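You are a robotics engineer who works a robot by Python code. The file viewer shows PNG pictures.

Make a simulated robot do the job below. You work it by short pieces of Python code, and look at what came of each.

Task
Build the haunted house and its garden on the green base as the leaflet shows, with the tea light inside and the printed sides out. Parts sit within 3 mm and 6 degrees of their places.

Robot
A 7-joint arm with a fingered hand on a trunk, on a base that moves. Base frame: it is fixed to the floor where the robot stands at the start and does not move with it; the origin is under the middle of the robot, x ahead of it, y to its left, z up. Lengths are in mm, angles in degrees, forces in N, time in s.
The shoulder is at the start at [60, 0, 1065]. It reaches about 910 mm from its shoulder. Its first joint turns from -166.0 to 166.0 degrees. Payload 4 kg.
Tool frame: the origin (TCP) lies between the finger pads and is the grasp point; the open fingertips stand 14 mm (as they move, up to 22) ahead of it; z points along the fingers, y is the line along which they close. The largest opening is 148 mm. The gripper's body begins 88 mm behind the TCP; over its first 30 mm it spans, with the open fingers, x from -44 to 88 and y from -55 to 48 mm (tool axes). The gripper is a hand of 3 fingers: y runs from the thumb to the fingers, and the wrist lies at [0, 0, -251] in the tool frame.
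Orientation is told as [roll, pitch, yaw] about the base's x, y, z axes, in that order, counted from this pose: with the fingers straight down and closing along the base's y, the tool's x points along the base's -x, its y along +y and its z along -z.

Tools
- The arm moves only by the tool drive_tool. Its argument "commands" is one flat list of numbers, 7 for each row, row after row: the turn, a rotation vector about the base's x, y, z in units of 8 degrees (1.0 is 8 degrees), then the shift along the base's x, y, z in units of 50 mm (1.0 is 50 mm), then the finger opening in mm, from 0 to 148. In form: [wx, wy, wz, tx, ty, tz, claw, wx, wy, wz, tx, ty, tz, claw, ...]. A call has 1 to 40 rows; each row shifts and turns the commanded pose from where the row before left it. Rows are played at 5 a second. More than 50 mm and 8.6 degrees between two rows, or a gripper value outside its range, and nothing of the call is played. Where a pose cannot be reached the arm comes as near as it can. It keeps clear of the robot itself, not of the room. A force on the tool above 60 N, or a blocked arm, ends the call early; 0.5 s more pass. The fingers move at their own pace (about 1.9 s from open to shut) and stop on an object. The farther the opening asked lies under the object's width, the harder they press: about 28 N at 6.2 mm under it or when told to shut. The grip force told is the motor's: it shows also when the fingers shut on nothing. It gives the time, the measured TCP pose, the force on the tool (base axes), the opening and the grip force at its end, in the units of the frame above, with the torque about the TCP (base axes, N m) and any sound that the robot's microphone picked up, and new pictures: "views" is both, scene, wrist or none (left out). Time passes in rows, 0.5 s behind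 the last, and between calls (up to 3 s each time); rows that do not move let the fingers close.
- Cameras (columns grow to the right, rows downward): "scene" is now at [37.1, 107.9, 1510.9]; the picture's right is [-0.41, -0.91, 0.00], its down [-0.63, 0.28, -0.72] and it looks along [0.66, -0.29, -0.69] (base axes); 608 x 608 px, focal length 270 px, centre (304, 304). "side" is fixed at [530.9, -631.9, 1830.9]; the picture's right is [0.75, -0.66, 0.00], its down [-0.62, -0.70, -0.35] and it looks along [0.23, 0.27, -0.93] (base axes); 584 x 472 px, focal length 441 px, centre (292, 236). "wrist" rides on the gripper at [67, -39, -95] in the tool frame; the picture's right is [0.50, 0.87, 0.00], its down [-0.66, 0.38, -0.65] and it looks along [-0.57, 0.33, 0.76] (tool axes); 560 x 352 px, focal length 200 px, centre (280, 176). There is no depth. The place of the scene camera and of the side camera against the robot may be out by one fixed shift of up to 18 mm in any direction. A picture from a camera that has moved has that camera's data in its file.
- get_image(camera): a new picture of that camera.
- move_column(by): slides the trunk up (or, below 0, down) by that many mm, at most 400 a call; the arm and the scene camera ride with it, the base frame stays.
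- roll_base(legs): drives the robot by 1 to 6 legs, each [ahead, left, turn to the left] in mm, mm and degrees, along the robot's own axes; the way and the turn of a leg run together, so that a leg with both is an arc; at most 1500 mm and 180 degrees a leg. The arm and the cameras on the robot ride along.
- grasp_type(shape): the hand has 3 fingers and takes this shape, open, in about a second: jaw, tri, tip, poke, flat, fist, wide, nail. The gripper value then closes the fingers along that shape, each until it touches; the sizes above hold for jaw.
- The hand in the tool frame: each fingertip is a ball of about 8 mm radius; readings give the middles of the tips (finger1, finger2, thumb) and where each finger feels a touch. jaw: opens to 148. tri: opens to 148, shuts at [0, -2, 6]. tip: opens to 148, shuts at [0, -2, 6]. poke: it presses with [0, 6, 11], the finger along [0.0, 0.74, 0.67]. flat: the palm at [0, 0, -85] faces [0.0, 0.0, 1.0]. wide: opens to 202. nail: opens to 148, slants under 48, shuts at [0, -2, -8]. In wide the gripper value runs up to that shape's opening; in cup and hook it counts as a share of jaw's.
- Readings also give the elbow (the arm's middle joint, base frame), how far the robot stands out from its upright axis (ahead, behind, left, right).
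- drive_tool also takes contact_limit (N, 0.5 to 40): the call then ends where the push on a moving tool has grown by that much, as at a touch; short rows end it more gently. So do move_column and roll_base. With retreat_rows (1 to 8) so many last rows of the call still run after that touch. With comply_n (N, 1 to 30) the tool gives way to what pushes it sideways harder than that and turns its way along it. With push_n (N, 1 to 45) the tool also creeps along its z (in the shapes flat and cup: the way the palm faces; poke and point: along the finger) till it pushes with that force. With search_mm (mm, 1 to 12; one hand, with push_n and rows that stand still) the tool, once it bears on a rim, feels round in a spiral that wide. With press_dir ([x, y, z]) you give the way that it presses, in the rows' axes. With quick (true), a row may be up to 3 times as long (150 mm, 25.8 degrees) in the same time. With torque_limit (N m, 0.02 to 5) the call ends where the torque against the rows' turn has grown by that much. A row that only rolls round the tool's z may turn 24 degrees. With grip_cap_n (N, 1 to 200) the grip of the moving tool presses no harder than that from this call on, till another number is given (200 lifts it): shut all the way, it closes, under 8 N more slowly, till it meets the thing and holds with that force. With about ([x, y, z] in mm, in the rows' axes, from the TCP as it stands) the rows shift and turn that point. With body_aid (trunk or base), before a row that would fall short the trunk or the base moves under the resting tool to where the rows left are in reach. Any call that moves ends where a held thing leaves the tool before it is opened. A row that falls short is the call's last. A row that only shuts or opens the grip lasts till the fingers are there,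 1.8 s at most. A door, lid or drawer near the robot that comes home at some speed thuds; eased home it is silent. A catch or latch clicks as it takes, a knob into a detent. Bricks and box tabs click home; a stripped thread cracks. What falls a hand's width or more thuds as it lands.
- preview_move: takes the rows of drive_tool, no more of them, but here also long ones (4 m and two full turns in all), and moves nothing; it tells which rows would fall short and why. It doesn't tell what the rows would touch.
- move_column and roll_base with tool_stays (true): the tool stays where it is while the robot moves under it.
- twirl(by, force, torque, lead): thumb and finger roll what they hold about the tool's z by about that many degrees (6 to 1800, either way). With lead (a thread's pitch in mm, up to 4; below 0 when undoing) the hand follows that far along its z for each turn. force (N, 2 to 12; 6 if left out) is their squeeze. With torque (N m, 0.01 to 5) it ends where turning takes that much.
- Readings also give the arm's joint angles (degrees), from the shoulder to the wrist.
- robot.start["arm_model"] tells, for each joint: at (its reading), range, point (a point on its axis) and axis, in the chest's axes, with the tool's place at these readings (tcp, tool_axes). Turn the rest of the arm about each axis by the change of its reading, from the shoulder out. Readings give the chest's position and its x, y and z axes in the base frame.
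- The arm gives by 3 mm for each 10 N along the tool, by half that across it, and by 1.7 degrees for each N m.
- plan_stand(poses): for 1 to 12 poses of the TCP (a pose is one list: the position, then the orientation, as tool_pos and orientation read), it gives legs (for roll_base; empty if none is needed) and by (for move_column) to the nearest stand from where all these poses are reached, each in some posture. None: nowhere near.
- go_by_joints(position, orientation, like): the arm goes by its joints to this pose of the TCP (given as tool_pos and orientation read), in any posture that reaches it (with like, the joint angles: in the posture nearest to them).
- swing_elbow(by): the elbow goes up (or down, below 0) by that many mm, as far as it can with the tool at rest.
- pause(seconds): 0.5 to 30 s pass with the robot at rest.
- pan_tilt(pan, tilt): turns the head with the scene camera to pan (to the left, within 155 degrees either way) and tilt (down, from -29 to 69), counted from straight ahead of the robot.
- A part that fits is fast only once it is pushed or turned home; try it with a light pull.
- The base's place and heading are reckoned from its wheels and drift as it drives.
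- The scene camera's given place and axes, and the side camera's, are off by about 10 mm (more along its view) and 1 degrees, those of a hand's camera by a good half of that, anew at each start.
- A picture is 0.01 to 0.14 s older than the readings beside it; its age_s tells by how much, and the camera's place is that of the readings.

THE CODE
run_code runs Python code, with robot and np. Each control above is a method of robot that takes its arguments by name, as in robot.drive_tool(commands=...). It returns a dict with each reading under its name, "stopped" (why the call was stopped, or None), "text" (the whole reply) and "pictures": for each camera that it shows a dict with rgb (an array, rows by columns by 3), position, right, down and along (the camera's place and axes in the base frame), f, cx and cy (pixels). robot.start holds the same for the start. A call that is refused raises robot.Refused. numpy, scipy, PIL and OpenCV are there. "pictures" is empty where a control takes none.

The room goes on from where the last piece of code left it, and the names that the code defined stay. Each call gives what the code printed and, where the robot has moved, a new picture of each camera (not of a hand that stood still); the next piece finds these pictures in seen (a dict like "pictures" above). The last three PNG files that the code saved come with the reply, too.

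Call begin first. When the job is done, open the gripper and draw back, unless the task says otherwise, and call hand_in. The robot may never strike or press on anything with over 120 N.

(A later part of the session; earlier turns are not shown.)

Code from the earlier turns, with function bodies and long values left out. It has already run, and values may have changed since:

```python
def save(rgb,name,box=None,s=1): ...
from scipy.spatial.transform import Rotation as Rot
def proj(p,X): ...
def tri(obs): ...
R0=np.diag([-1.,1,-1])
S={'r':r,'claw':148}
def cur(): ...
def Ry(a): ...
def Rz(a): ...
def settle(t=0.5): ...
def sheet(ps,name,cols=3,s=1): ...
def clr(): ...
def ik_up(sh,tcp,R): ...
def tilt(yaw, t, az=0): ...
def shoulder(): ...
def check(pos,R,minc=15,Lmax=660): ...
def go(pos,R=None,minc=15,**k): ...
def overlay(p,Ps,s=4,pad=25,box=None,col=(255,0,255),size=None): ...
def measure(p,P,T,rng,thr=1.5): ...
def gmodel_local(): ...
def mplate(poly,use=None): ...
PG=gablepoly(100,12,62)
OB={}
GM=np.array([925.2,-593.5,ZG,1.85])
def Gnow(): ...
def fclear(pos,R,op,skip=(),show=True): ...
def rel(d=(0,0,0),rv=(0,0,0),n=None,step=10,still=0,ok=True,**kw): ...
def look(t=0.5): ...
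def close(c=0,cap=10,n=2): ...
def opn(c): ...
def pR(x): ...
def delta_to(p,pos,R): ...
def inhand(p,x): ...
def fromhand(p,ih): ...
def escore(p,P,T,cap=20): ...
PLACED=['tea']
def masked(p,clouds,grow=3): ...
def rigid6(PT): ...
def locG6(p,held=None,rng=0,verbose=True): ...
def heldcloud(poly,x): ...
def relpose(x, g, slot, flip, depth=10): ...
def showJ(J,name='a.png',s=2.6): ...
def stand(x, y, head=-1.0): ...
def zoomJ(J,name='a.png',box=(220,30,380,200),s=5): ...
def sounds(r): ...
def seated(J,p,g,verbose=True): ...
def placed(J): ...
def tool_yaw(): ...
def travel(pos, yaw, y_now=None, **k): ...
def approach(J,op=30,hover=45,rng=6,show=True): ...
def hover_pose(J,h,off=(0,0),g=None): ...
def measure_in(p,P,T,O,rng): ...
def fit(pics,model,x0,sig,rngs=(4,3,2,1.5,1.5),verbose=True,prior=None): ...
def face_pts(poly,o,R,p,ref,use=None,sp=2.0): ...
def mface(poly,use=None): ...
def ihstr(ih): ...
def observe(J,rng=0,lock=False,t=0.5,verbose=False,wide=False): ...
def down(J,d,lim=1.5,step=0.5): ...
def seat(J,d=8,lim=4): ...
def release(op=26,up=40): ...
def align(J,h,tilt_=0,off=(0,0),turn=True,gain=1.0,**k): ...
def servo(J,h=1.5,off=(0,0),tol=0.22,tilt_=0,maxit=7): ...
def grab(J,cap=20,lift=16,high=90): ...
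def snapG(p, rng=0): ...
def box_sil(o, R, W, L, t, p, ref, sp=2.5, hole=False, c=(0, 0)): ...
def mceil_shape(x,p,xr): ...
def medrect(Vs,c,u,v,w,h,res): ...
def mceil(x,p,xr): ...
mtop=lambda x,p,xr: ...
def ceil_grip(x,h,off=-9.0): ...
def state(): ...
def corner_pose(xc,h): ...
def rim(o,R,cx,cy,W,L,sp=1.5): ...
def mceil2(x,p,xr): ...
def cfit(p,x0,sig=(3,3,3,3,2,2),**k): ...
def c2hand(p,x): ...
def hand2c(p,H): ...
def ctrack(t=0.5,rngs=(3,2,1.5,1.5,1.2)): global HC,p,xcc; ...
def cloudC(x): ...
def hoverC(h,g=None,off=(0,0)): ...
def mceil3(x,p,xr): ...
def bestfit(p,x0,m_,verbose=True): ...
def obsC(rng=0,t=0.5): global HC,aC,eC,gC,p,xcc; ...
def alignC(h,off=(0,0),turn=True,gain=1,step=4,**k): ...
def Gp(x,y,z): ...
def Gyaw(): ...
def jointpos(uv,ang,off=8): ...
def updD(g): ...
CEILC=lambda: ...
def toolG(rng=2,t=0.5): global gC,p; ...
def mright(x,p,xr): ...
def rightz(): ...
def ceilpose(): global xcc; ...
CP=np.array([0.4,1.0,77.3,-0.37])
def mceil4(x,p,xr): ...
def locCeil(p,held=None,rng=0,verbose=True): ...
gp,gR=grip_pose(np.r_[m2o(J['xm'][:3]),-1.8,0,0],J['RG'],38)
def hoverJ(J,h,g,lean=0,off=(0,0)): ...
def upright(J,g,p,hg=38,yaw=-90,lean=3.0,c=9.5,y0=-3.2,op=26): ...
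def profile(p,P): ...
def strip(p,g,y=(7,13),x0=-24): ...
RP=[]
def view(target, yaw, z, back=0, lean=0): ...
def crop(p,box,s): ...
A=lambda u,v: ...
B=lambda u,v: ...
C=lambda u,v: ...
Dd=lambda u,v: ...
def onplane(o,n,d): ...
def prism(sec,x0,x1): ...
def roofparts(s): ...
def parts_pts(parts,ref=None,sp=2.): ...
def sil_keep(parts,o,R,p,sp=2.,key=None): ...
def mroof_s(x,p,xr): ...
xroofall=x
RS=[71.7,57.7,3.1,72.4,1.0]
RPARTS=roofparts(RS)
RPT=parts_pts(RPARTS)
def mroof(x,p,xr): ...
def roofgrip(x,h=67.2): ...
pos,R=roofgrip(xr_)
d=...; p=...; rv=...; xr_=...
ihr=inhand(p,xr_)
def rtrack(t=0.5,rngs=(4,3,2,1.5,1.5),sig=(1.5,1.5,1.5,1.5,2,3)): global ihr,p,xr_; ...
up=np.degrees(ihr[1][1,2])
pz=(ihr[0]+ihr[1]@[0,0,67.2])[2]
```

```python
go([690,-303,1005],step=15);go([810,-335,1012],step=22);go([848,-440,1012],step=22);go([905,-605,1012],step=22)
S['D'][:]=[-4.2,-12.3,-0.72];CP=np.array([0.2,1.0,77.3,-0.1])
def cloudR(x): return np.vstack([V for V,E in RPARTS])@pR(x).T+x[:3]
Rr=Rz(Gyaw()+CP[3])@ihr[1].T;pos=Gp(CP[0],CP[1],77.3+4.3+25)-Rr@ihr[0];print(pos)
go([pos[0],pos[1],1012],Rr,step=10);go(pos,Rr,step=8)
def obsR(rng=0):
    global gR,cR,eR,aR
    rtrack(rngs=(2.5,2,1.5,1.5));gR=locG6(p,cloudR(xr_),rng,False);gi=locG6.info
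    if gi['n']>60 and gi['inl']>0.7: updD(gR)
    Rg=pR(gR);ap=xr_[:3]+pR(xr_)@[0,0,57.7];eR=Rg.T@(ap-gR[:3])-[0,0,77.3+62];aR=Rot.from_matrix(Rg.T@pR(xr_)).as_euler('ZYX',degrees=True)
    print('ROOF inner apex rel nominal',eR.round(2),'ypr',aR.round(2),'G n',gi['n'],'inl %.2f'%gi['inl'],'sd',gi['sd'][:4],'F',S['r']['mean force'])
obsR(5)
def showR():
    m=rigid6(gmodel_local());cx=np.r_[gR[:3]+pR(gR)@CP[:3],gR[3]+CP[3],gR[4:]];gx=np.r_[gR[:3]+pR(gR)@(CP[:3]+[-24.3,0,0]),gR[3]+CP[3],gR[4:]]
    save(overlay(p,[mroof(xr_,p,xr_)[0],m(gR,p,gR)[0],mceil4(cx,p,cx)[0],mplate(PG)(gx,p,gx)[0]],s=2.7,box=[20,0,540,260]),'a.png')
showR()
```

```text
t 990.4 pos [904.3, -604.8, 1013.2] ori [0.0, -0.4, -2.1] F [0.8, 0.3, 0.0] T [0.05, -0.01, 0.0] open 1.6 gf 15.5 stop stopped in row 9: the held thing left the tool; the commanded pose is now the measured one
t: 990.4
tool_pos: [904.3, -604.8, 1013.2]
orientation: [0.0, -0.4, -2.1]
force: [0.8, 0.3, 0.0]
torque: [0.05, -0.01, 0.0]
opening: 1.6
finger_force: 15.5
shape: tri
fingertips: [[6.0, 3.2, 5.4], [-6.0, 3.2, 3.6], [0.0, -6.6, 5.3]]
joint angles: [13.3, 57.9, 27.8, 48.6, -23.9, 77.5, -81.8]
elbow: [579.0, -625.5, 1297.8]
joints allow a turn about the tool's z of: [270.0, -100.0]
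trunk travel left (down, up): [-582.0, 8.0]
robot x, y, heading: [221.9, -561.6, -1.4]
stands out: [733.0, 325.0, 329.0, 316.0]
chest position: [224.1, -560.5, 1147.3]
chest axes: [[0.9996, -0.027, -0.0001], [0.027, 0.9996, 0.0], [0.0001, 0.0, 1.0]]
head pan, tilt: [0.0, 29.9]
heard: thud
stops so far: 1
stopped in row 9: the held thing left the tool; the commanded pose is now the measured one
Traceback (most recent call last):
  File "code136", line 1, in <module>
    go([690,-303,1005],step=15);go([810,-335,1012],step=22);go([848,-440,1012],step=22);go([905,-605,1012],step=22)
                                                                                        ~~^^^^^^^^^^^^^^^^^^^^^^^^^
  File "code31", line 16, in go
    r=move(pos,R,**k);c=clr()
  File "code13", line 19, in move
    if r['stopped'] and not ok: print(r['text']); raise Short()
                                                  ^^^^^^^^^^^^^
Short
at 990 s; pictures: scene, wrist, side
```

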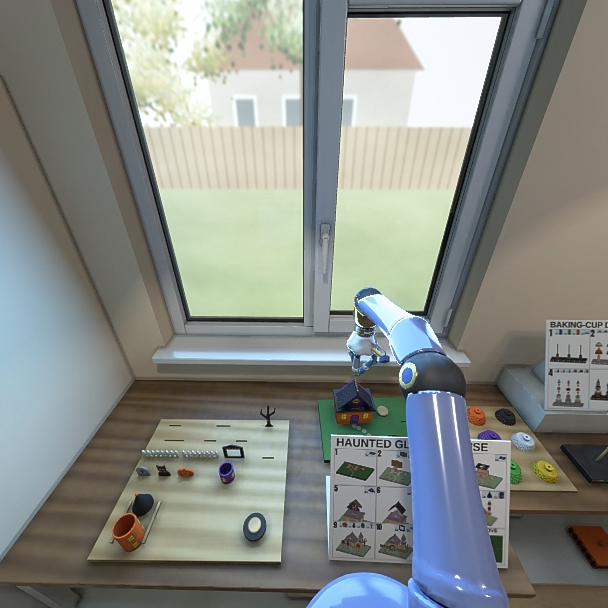

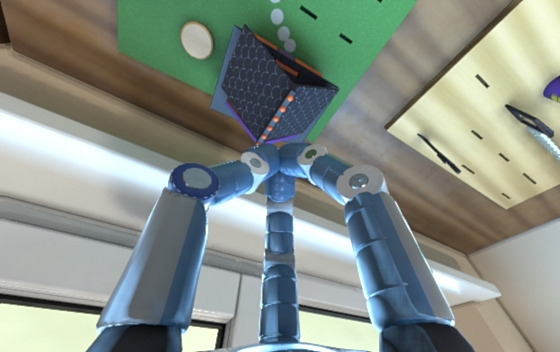

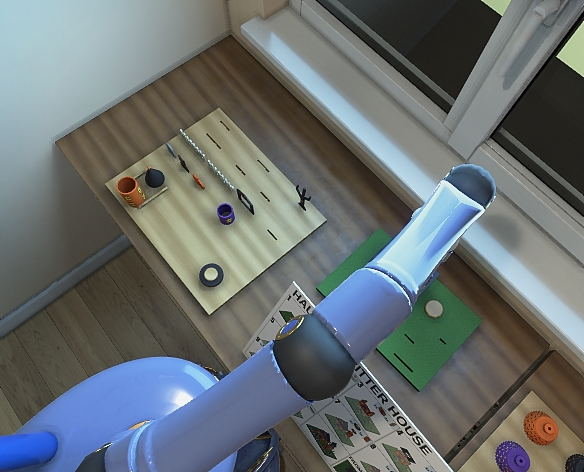

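```python
opn(148);S['D'][:]=[-4.2,-12.3,-0.72];CP=np.array([0.2,1.0,77.3,-0.1])
def cloudR(x): return np.vstack([V for V,E in RPARTS])@pR(x).T+x[:3]
VP=[]
go(Gp(-10,0,200),step=15);VP.append(look())
travel(Gp(-40,0,185),-30,step=15,ang=8);VP.append(look())
travel(Gp(-10,50,185),-120,step=15,ang=8);VP.append(look())
sheet([VP[0],VP[1],VP[2]],'a.png',cols=2,s=1.4)
save(np.hstack([crop(VP[1],(190,30,370,210),4.2),crop(VP[2],(190,50,370,230),4.2)]),'b.png')
```

```text
at 999 s; pictures: scene, wrist, side, a.png, b.png
```

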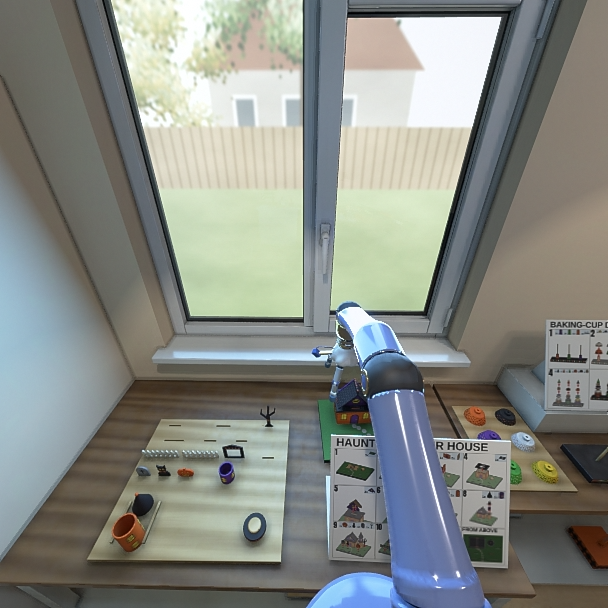

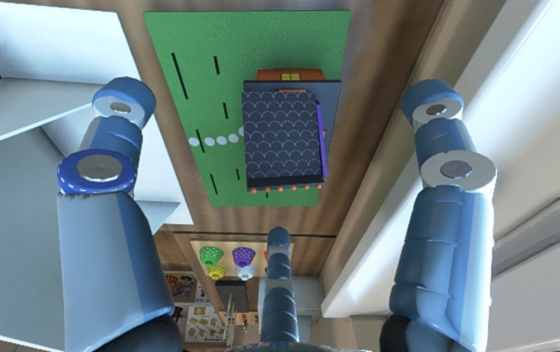

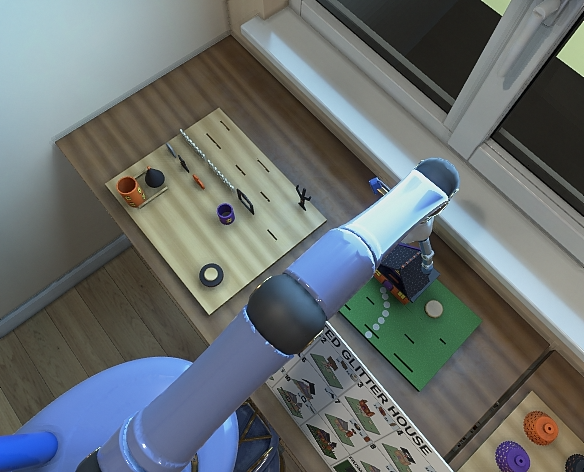

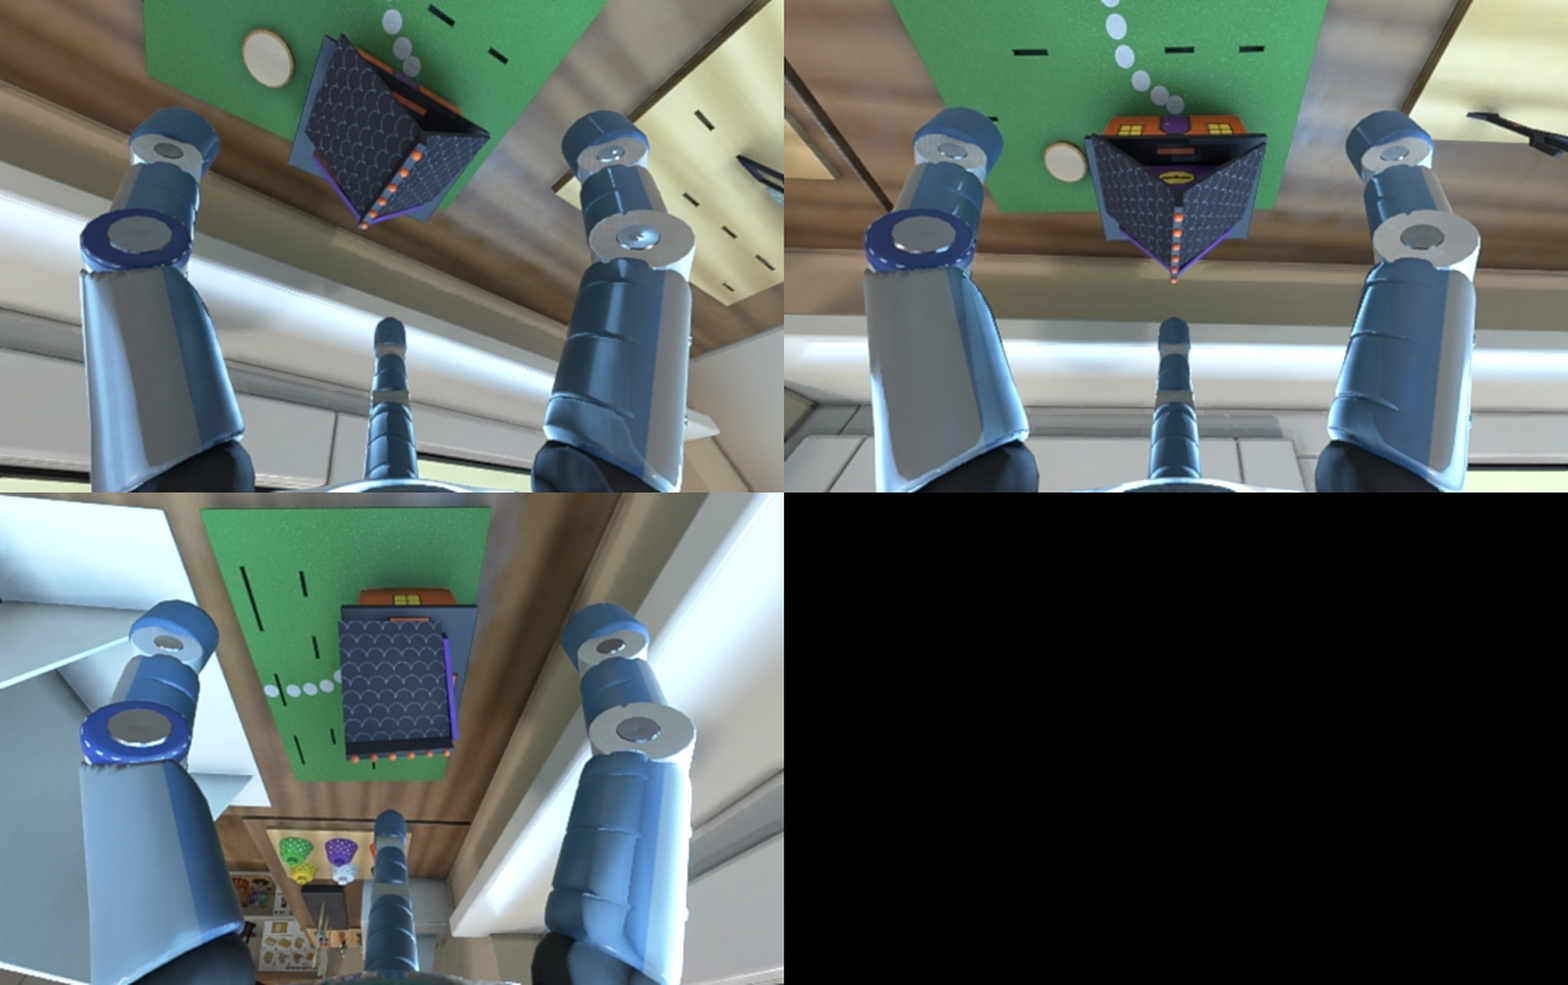

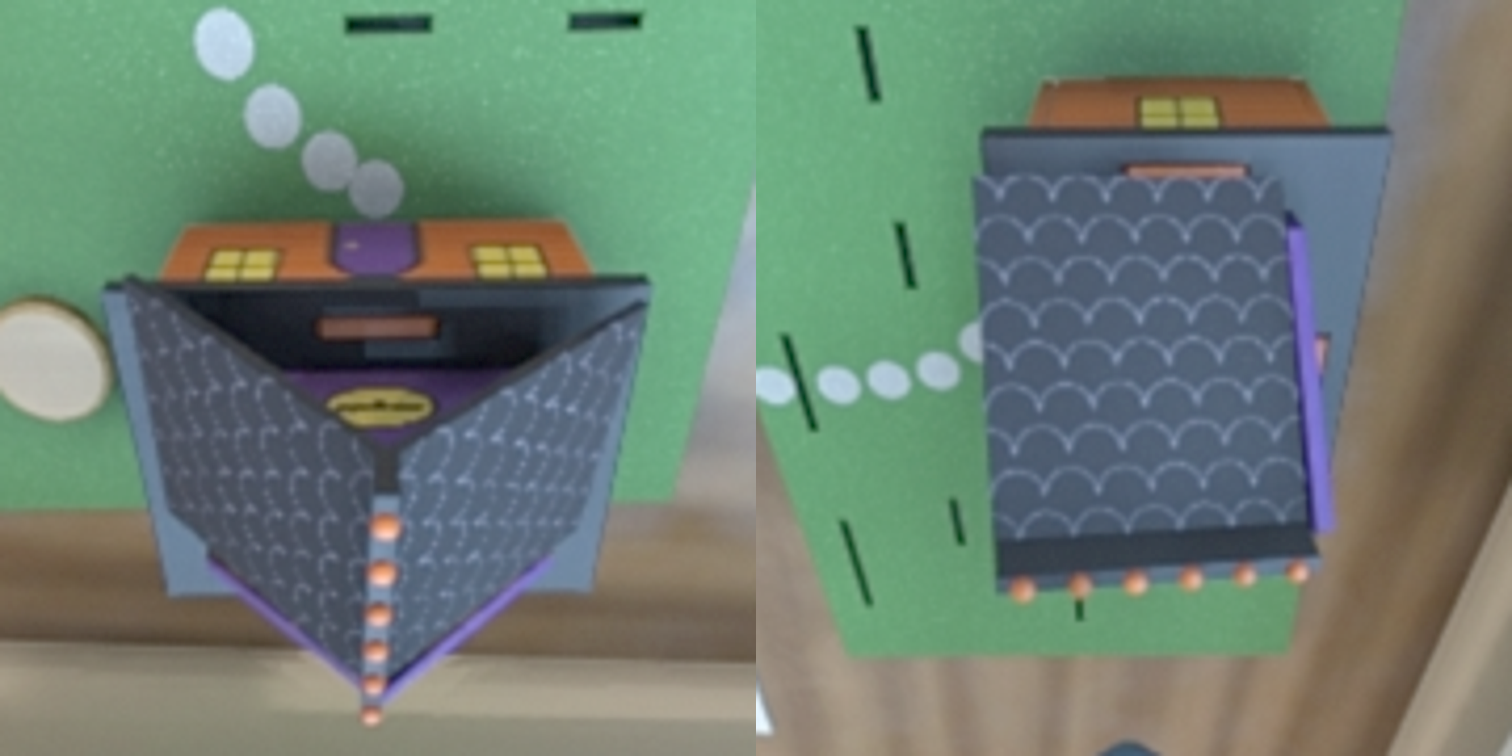

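```python
xg=np.r_[Gp(-14,0,82),Gyaw(),5,0]
def snapTo(p,rng=3,clouds=None):
    # camera moved into the G frame (origin at the house centre on the base top)
    g=locG6(p,clouds,rng,False);Rg=pR(g);q={k:v for k,v in p.items()}
    q['position']=Rg.T@(p['position']-g[:3])
    for k in('right','down','along'): q[k]=Rg.T@p[k]
    print('n',locG6.info['n'],'inl %.2f'%locG6.info['inl'],end='; ');return q
VG=[snapTo(q,4,cloudR(xg)) for q in VP]
V1=lambda u,v:(VG[1],190+u/4.2,30+v/4.2);V2=lambda u,v:(VG[2],190+(u-756)/4.2,50+v/4.2)
b1=tri([V1(385,527),V2(1022,591)]);b6=tri([V1(371,716),V2(1297,573)]);print(b1,b6,tri([V1(644,303),V2(974,176)]),tri([V1(573,535),V2(1281,181)]))
dx=b6[0]-b1[0];mid=(b1[0]+b6[0])/2;yaw=np.degrees(np.arctan2(dx[1],dx[0]));pit=-np.degrees(np.arcsin(dx[2]/np.linalg.norm(dx)));print(mid,yaw,pit)
best=None
for ro in (-4,-2,0,2,4):
    x0=np.r_[0,0,0,yaw,pit,ro];x0[:3]=mid-pR(x0)@[0,0,74.5]
    x=fit(VG,mroof,x0,[2,2,2,2,2,2],rngs=(3,2,1.5,1.5),verbose=False);s=fit.info['inl']*fit.info['n']
    if best is None or s>best[0]: best=(s,x,fit.info['inl'])
xg=best[1];print(best)
gb=np.r_[24.5,1,77.3,0,0,0]
sheet([overlay(q,[mroof(xg,q,xg)[0],mplate(PG)(gb,q,gb)[0],mceil3(np.r_[CP,0,0],q,None)[0][:230]],size=(520,520),pad=10) for q in VG],'a.png',3)
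```

```text
n 89 inl 1.00; n 154 inl 1.00; n 279 inl 1.00; (array([-36.1 ,   0.73, 159.63]), [0.3, 0.3]) (array([ 23.27,  -2.84, 151.16]), [0.3, 0.3]) (array([-48.01,  61.57,  89.04]), [0.2, 0.2]) (array([22.79, 56.91, 81.4 ]), [0.8, 0.8])
[ -6.41  -1.06 155.4 ] -3.439307353885987 8.10529890642978
(461.0, array([-17.24,   1.04,  85.66,  -4.38,   9.  ,  -0.63]), 0.6557610241820768)
at 999 s; pictures: a.png
```

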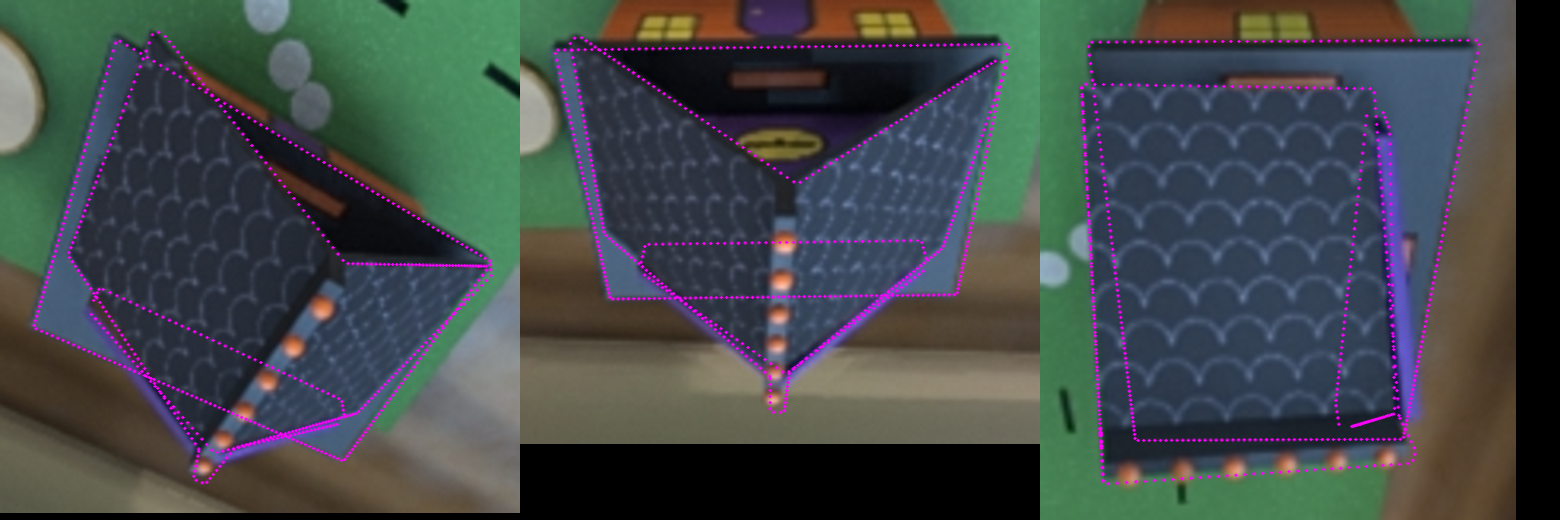

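```python
def G2o(x,g=None):
    g=np.r_[Gnow(),0,0] if g is None else g;Rg=pR(g);return np.r_[g[:3]+Rg@x[:3],Rot.from_matrix(Rg@pR(x)).as_euler('ZYX',degrees=True)]
def o2G(x,g):
    Rg=pR(g);return np.r_[Rg.T@(np.array(x[:3])-g[:3]),Rot.from_matrix(Rg.T@pR(x)).as_euler('ZYX',degrees=True)]
xg=np.array([-17.0,0.8,85.5,-3.8,8.5,-0.3]);xr_=G2o(xg)
def roofgrip(x,h=66.5,pitch=0): R=Rz(x[3])@Ry(pitch)@R0;return np.array(x[:3])+pR(x)@[0,0,h]-R@[0,-2.6,6],R
pos,R=roofgrip(xr_,pitch=3);print(pos,ik_up(shoulder(),pos,R)[2])
travel(Gp(-10,0,205),-3,step=15,ang=8,claw=24);go(pos+[0,0,22],R,step=8)
p=look();gR=locG6(p,cloudR(xr_),4);updD(gR);xr_=fit([p],mroof,G2o(xg,gR),[1.5,1.5,1,1,1,1],rngs=(3,2,1.5,1.5));print(o2G(xr_,gR),delta_to(p,*roofgrip(xr_,pitch=3)))
beads=lambda x:np.array([[a,0,74.5] for a in np.linspace(-30,30,6)])@pR(x).T+x[:3]
save(overlay(p,[mroof(xr_,p,xr_)[0],beads(xr_)],s=4.5,box=[170,0,400,220],col=(0,255,255)),'a.png')
```

```text
[ 911.82 -603.79  938.77] 643.6044595909385
G [ 921.19 -605.21  781.21    1.04   -0.01   -0.01] sd [0.08 0.2  0.59 0.11] n 90 inl 0.98 med 0.05
fit [ 904.36 -604.92  866.66   -3.38    8.42   -0.61] sd [0.21 0.1  0.32 0.12 0.21 0.2 ] n 183 inl 0.63 med 0.31
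[-16.8    0.58  85.45  -4.42   8.43  -0.6 ] (array([  3.36,   2.8 , -22.68]), array([ 0.13,  0.07, -0.84]))
at 1004 s; pictures: scene, wrist, side, a.png
```

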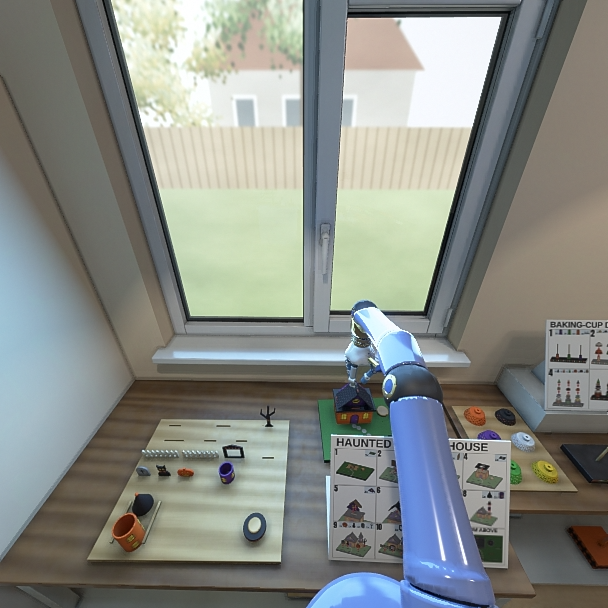

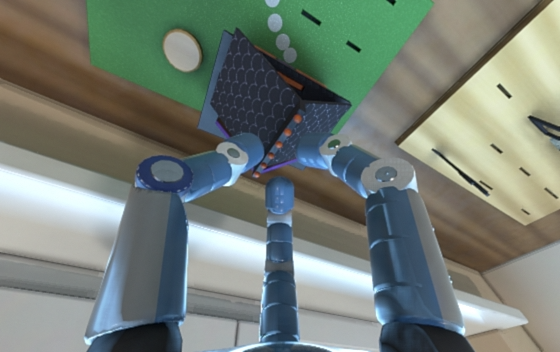

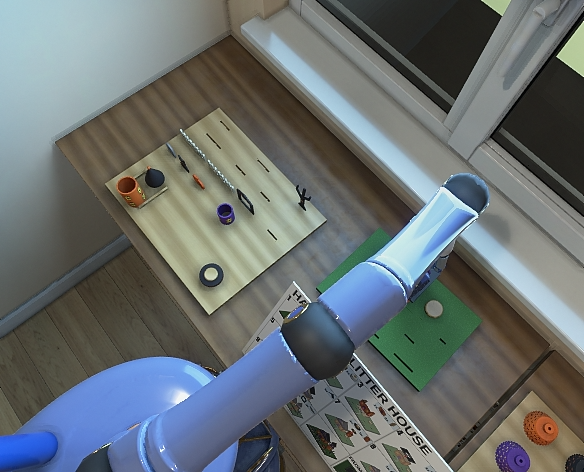

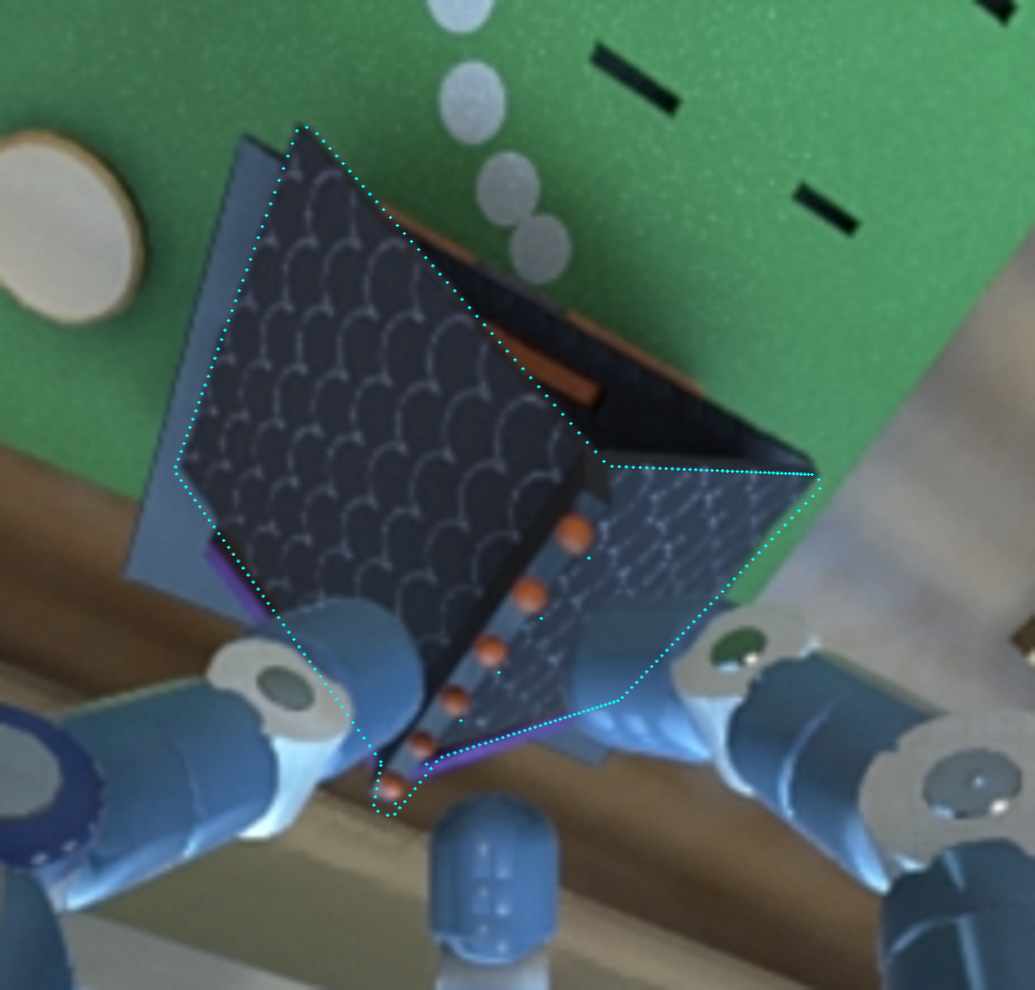

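```python
from scipy.optimize import least_squares
from scipy import ndimage as ndi
def beadblobs(p,x,R=9):
    im=np.asarray(p['rgb']).astype(float);o=(im[...,0]-im[...,2])/(im[...,0]+im[...,2]+30);mk=(o>0.18)&(im[...,0]>1.25*im[...,1])
    lab,n=ndi.label(mk);out=[]
    for k in range(1,n+1):
        v,u=np.nonzero(lab==k)
        if 8<len(u)<130 and max(np.ptp(u),np.ptp(v))<14 and len(u)>0.55*(np.ptp(u)+1)*(np.ptp(v)+1): out.append((u.mean()+.5,v.mean()+.5,len(u)))
    out=np.array(out);uv=proj(p,beads(x));best=None
    for b in out:
        for i in range(6):
            s=b[:2]-uv[i]
            if np.linalg.norm(s)>R: continue
            d=np.linalg.norm(uv[:,None]+s-out[None,:,:2],axis=2);sc=(np.exp(-d.min(1)**2/8)).sum()-0.02*np.linalg.norm(s)
            if best is None or sc>best[0]: best=(sc,d.argmin(1),d.min(1)<3)
    return out[best[1],:2],best[2]
xa=xroofall;obs=[]
for i,q in enumerate(RP):
    x=np.r_[xa[:3]+xa[11+3*i:14+3*i],xa[3:6]];obs.append((q,x)+beadblobs(q,x))
BL=np.array([[a,0,74.5] for a in np.linspace(-30,30,6)])
f=lambda v:np.concatenate([(proj(q,np.c_[np.linspace(-v[0],v[0],6),np.zeros(6),np.full(6,v[1])]@pR(x).T+x[:3])-uv)[ok].ravel() for q,x,uv,ok in obs])
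s=least_squares(f,[30,74.5]);print(s.x,np.std(s.fun),[o[3].sum() for o in obs]);BL=np.c_[np.linspace(-s.x[0],s.x[0],6),np.zeros(6),np.full(6,s.x[1])]
beads=lambda x:BL@pR(x).T+x[:3]
def rfit(pics,x0,sig=(3,3,3,3,3,3),rngs=(3,2,1.5,1.2)):
    x=np.array(x0,float);B=[beadblobs(q,x) for q in pics];sig=np.array(sig,float)
    bres=lambda x:np.concatenate([(proj(q,beads(x))-uv)[ok].ravel() for q,(uv,ok) in zip(pics,B)])/0.15
    x=least_squares(lambda x:np.r_[bres(x),(x-x0)/sig],x).x
    for rng in rngs:
        xr=x.copy();M=[measure(q,*mroof(x,q,xr),rng) for q in pics]
        er=lambda x:np.concatenate([((proj(q,mroof(x,q,xr)[0])-a)*n).sum(1)[ok] for q,(a,n,ok,b) in zip(pics,M)])
        for it in range(3):
            w=np.sqrt(1/(1+(er(x)/max(.3,rng*.22))**2))/0.8
            x=least_squares(lambda x:np.r_[bres(x),er(x)*w,(x-x0)/sig],x).x
    e=er(x);fit.info=dict(n=len(e),inl=float((np.abs(e)<.6).mean()),bead=float(np.std(bres(x))*.15),nb=[int(b[1].sum()) for b in B]);return x
xg=rfit(VG,xg);print(xg,fit.info)
xr_=rfit([p],G2o(xg,gR));print(o2G(xr_,gR),fit.info,delta_to(p,*roofgrip(xr_,pitch=3)))
save(overlay(p,[mroof(xr_,p,xr_)[0],beads(xr_)],s=4.5,box=[170,0,400,220],col=(0,255,255)),'a.png')
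```

```text
[29.92 72.96] 0.17606232978882003 [np.int64(6), np.int64(6), np.int64(6), np.int64(6), np.int64(6)]
[-16.53   0.4   82.99  -3.26   7.97   0.52] {'n': 608, 'inl': 0.6924342105263158, 'bead': 0.392516916002106, 'nb': [6, 6, 6]}
[-17.     0.54  82.64  -2.97   7.97   0.92] {'n': 178, 'inl': 0.6910112359550562, 'bead': 0.11946609544825695, 'nb': [5]} (array([  2.51,   1.25, -25.41]), array([0.13, 0.07, 0.61]))
at 1004 s; pictures: a.png
```

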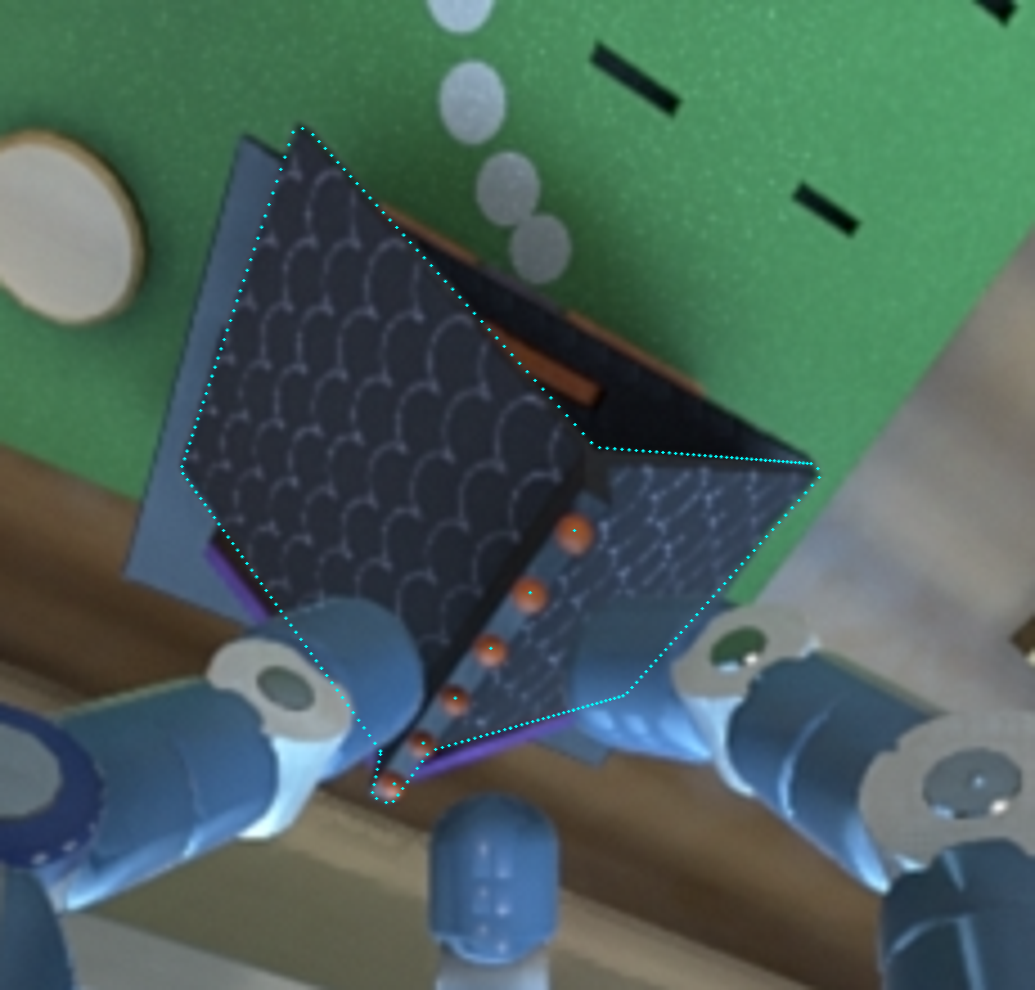

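```python
HGR=66.0
d,rv=delta_to(p,*roofgrip(xr_,HGR,3));rel([d[0],d[1],0],rv);rel([0,0,d[2]],step=3,contact_limit=2,ok=False)
for it in range(3):
    p=look();xr_=rfit([p],xr_);d,rv=delta_to(p,*roofgrip(xr_,HGR,3));print(d,fit.info)
    if np.hypot(d[0],d[1])<0.8 and abs(d[2])<0.8: break
    rel(d*0.9)
ihr=inhand(p,xr_)
close(0,10)
def rtrack(t=0.5,rngs=(3,2,1.5,1.2)):
    global p,xr_,ihr
    p=look(t);xr_=rfit([p],fromhand(p,ihr),(2,2,2,2,3,3),rngs);ihr=inhand(p,xr_)
    print('roof',xr_.round(2),'| pinch pt in tool',(ihr[0]+ihr[1]@[0,0,HGR]).round(2),'up',np.degrees(ihr[1][:2,2]).round(2),'inl %.2f n %d'%(fit.info['inl'],fit.info['n']),fit.info['nb'])
rtrack();rel([0,0,12],step=1.5,contact_limit=3);rtrack();state()
save(overlay(p,[mroof(xr_,p,xr_)[0],beads(xr_)],s=4.2,box=[160,0,420,240],col=(0,255,255)),'a.png')
```

```text
[ 0.43 -0.26 -1.01] {'n': 170, 'inl': 0.8411764705882353, 'bead': 0.1663878775555831, 'nb': [6]}
[ 0.12 -0.29  0.53] {'n': 170, 'inl': 0.8176470588235294, 'bead': 0.11586755911555048, 'nb': [6]}
open 4.2 gf 9.8 tips [[5.4, 5.4, 4.6], [-6.1, 5.4, 4.7], [0.1, -11.2, 6.7]] F [0.02, 0.0, -0.14] ['touch: [-, [-3.5, 1.8, 5.0], [0.5, -6.4, 6.5]]']
roof [ 903.49 -606.98  864.     -2.35    8.42    0.36] | pinch pt in tool [-0.28 -3.36  5.44] up [-4.97 -0.57] inl 0.87 n 178 [5]
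roof [ 903.45 -605.48  875.05   -1.96    7.84    0.62] | pinch pt in tool [-0.09 -3.33  5.2 ] up [-4.48 -0.77] inl 0.84 n 178 [6]
open 4.2 gf 10.3 tips [[5.4, 5.4, 4.6], [-6.1, 5.4, 4.7], [0.1, -11.2, 6.7]] ['touch: [-, [-2.9, 2.2, 4.9], [0.4, -6.5, 5.7]]'] F [0.17, 0.36, -0.2] []
at 1013 s; pictures: scene, wrist, side, a.png
```

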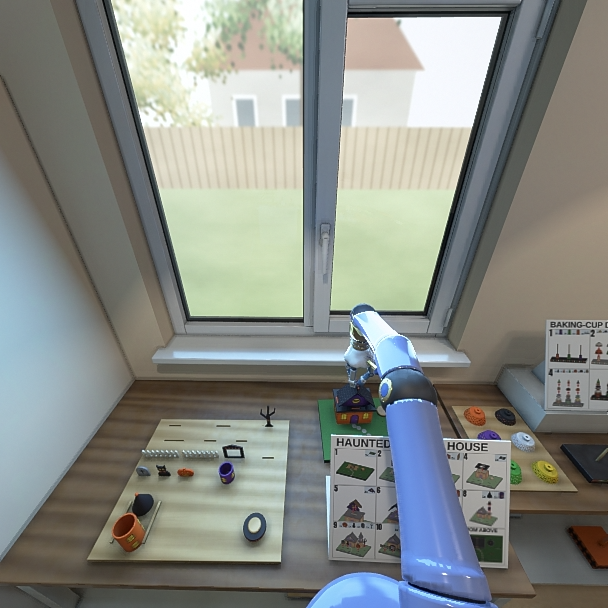

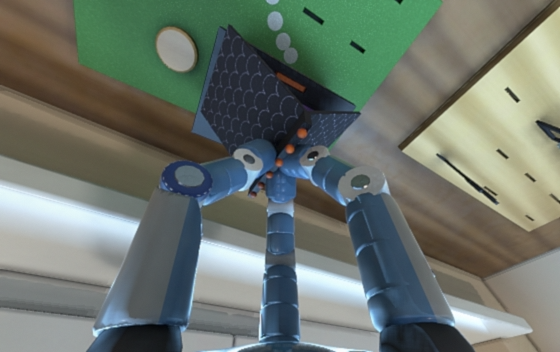

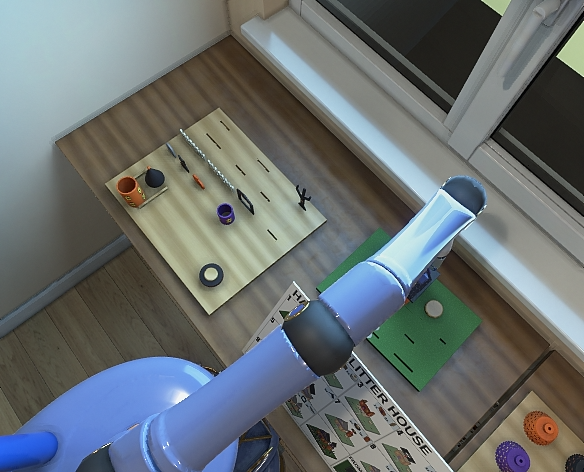

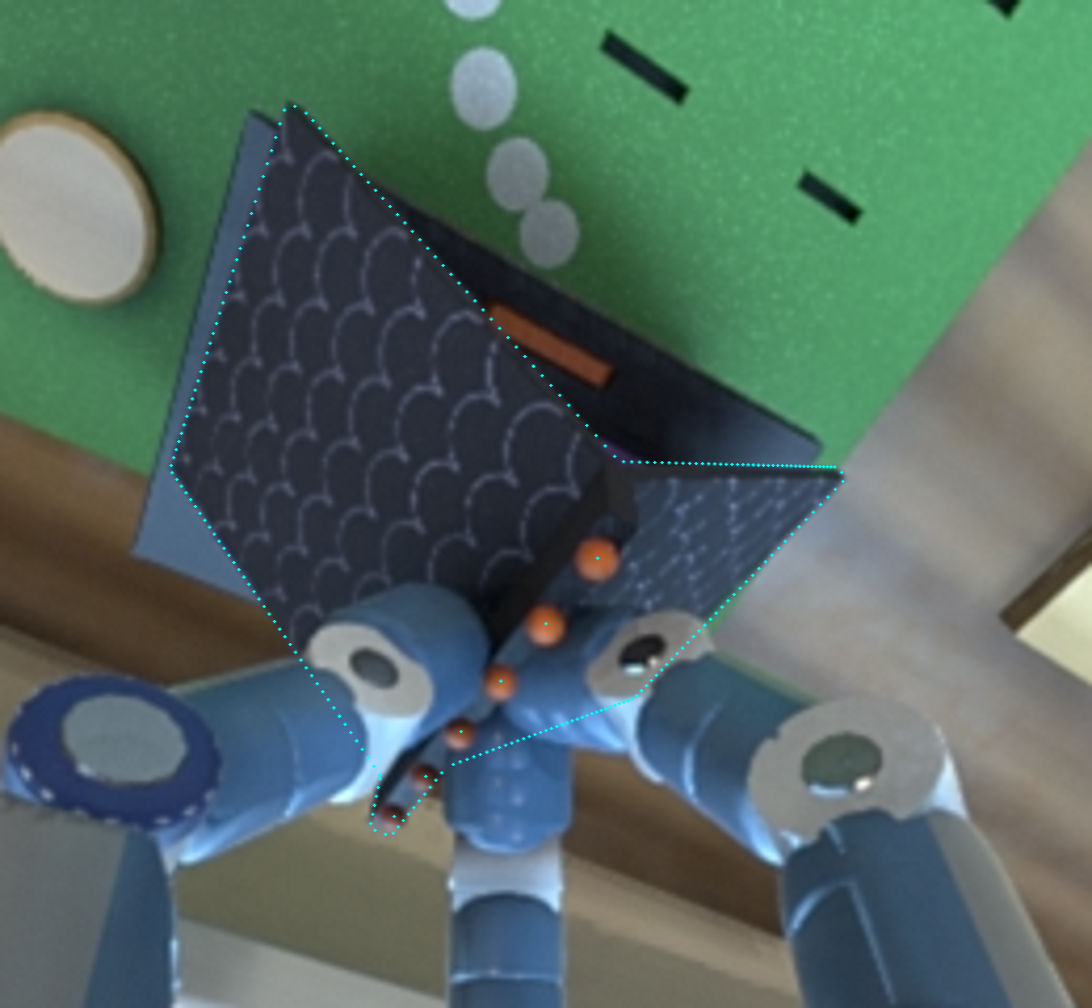

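```python
def roofto(o,yaw=0,step=6,**k):
    # bring the roof's origin to o (G frame), level
    Rr=Rz(Gyaw()+yaw)@ihr[1].T;pos=Gp(*o)-Rr@ihr[0]
    assert check(pos,Rr);d,rv=delta_to(p,pos,Rr);return rel(d,rv,step=step,ok=False,**k)
gR=locG6(p,cloudR(xr_),2);updD(gR)
roofto([-12,1,100],step=3);rtrack()
roofto([-104,-3,100],step=7);rtrack()
roofto([-104,-3,8],step=7);rtrack();state()
gR=locG6(p,cloudR(xr_),2);print(o2G(xr_,gR),clr())
```

```text
G [ 920.19 -604.83  780.93    1.05   -0.02   -0.01] sd [0.08 0.19 0.58 0.11] n 94 inl 0.98 med 0.06
roof [ 911.04 -605.38  883.16    0.82   -0.29    0.01] | pinch pt in tool [-0.19 -3.29  5.3 ] up [-4.52 -0.93] inl 0.85 n 176 [4]
roof [ 816.36 -608.54  881.52    1.98   -0.31    0.21] | pinch pt in tool [-0.15 -3.25  4.89] up [-4.05 -1.06] inl 0.64 n 181 [6]
roof [ 815.26 -610.09  789.3     0.55    0.27    0.32] | pinch pt in tool [-0.21 -3.34  5.19] up [-4.41 -1.05] inl 0.90 n 177 [4]
open 4.2 gf 10.0 tips [[5.4, 5.4, 4.6], [-6.1, 5.4, 4.7], [0.1, -11.2, 6.7]] ['touch: [-, -, [-0.1, -5.7, 6.1]]'] F [-0.33, 0.02, -0.43] []
G [ 920.54 -605.6   781.21    1.08    0.02    0.06] sd [0.09 0.13 0.29 0.04] n 114 inl 0.97 med 0.06
[-105.35   -2.49    8.06   -0.54    0.25    0.26] {'upper': 258, 'fore': 103, 'hand': 78, 'cam': 50}
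at 1022 s; pictures: scene, wrist, side
```

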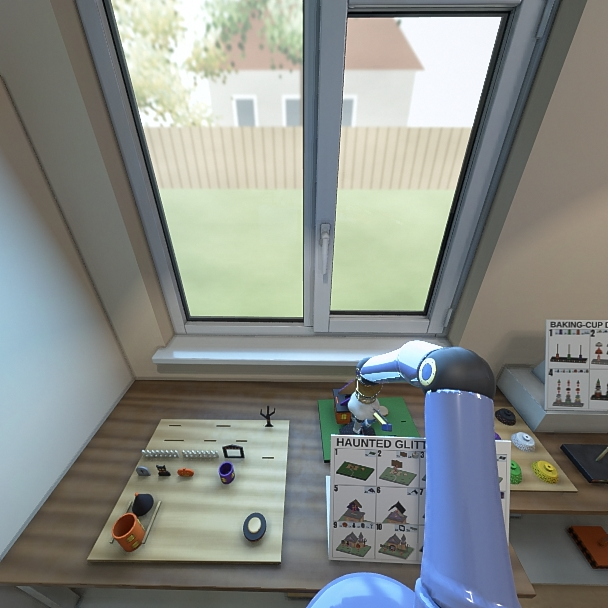

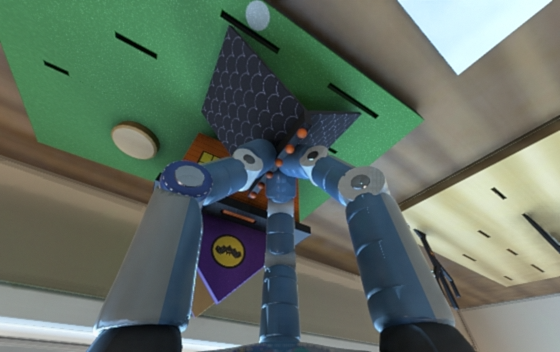

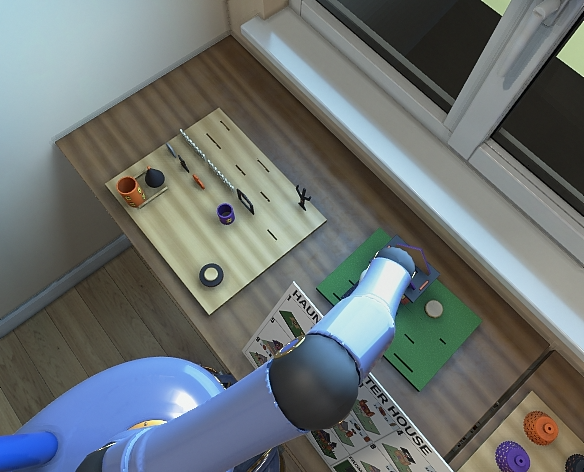

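```python
r=rel([0,0,-10],step=0.8,contact_limit=1.5);r=settle();state()
release(24,30);p=look();xr_=rfit([p],xr_-[0,0,8,0,0,0]);gR=locG6(p,cloudR(xr_),2);xlawn=o2G(xr_,gR);print(xlawn)
OB['roof']=np.vstack([RPT[0]])@pR(xlawn).T@Rz(GM[3]).T+GM[:3]+Rz(GM[3])@xlawn[:3];PLACED.append('roof')
go(Gp(-100,0,190),step=15);travel(Gp(-10,40,185),-120,step=15,ang=8,claw=148);go(Gp(0,40,175),step=10)
p=look();q=snapTo(p,3);
def gables(q):
    out=[]
    for x0,fl in((-24.3,0),(24.3,180)):
        m_=mplate(PG);x=np.r_[x0,1,77.3,fl,0,0]
        x[4]=max(np.arange(-8,8.1,0.5),key=lambda t:escore(q,*m_(x+[0,0,0,0,t,0],q,x))[0]);x=fit([q],m_,x,[0.7,0.7,1,1,3,1],rngs=(3,2,1.5,1.5),verbose=False)
        print(x.round(2),'apex',(x[:3]+pR(x)@[0,0,62]).round(1),'inl %.2f'%fit.info['inl']);out.append(m_(x,q,x)[0])
    return out
o=gables(q);save(np.hstack([overlay(q,o,s=4,box=[190,30,380,230]),overlay(q,np.zeros((1,3)),s=4,box=[190,30,380,230])]),'a.png')
```

```text
STOP stopped in row 13: the force on the tool changed by as much as was asked; the commanded pose now lies on the row's line, as far along as the tool got
open 4.2 gf 10.2 tips [[5.4, 5.4, 4.6], [-6.1, 5.4, 4.7], [0.1, -11.2, 6.7]] ['touch: [-, -, [0.9, -5.9, 5.9]]'] F [0.06, -0.03, 1.06] []
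G [ 921.01 -604.85  781.11    1.05   -0.01    0.02] sd [0.1  0.14 0.35 0.05] n 110 inl 0.95 med 0.06
[-104.95   -3.34    0.48   -0.38   -0.3     0.05]
n 120 inl 1.00; [-24.81   0.17  78.55  -0.18  -6.22   0.2 ] apex [-31.5  -0.  140.2] inl 0.97
[ 23.66   0.16  78.12 180.22  -6.34  -0.6 ] apex [ 30.5  -0.5 139.7] inl 0.89
at 1037 s; pictures: scene, wrist, side, a.png
```

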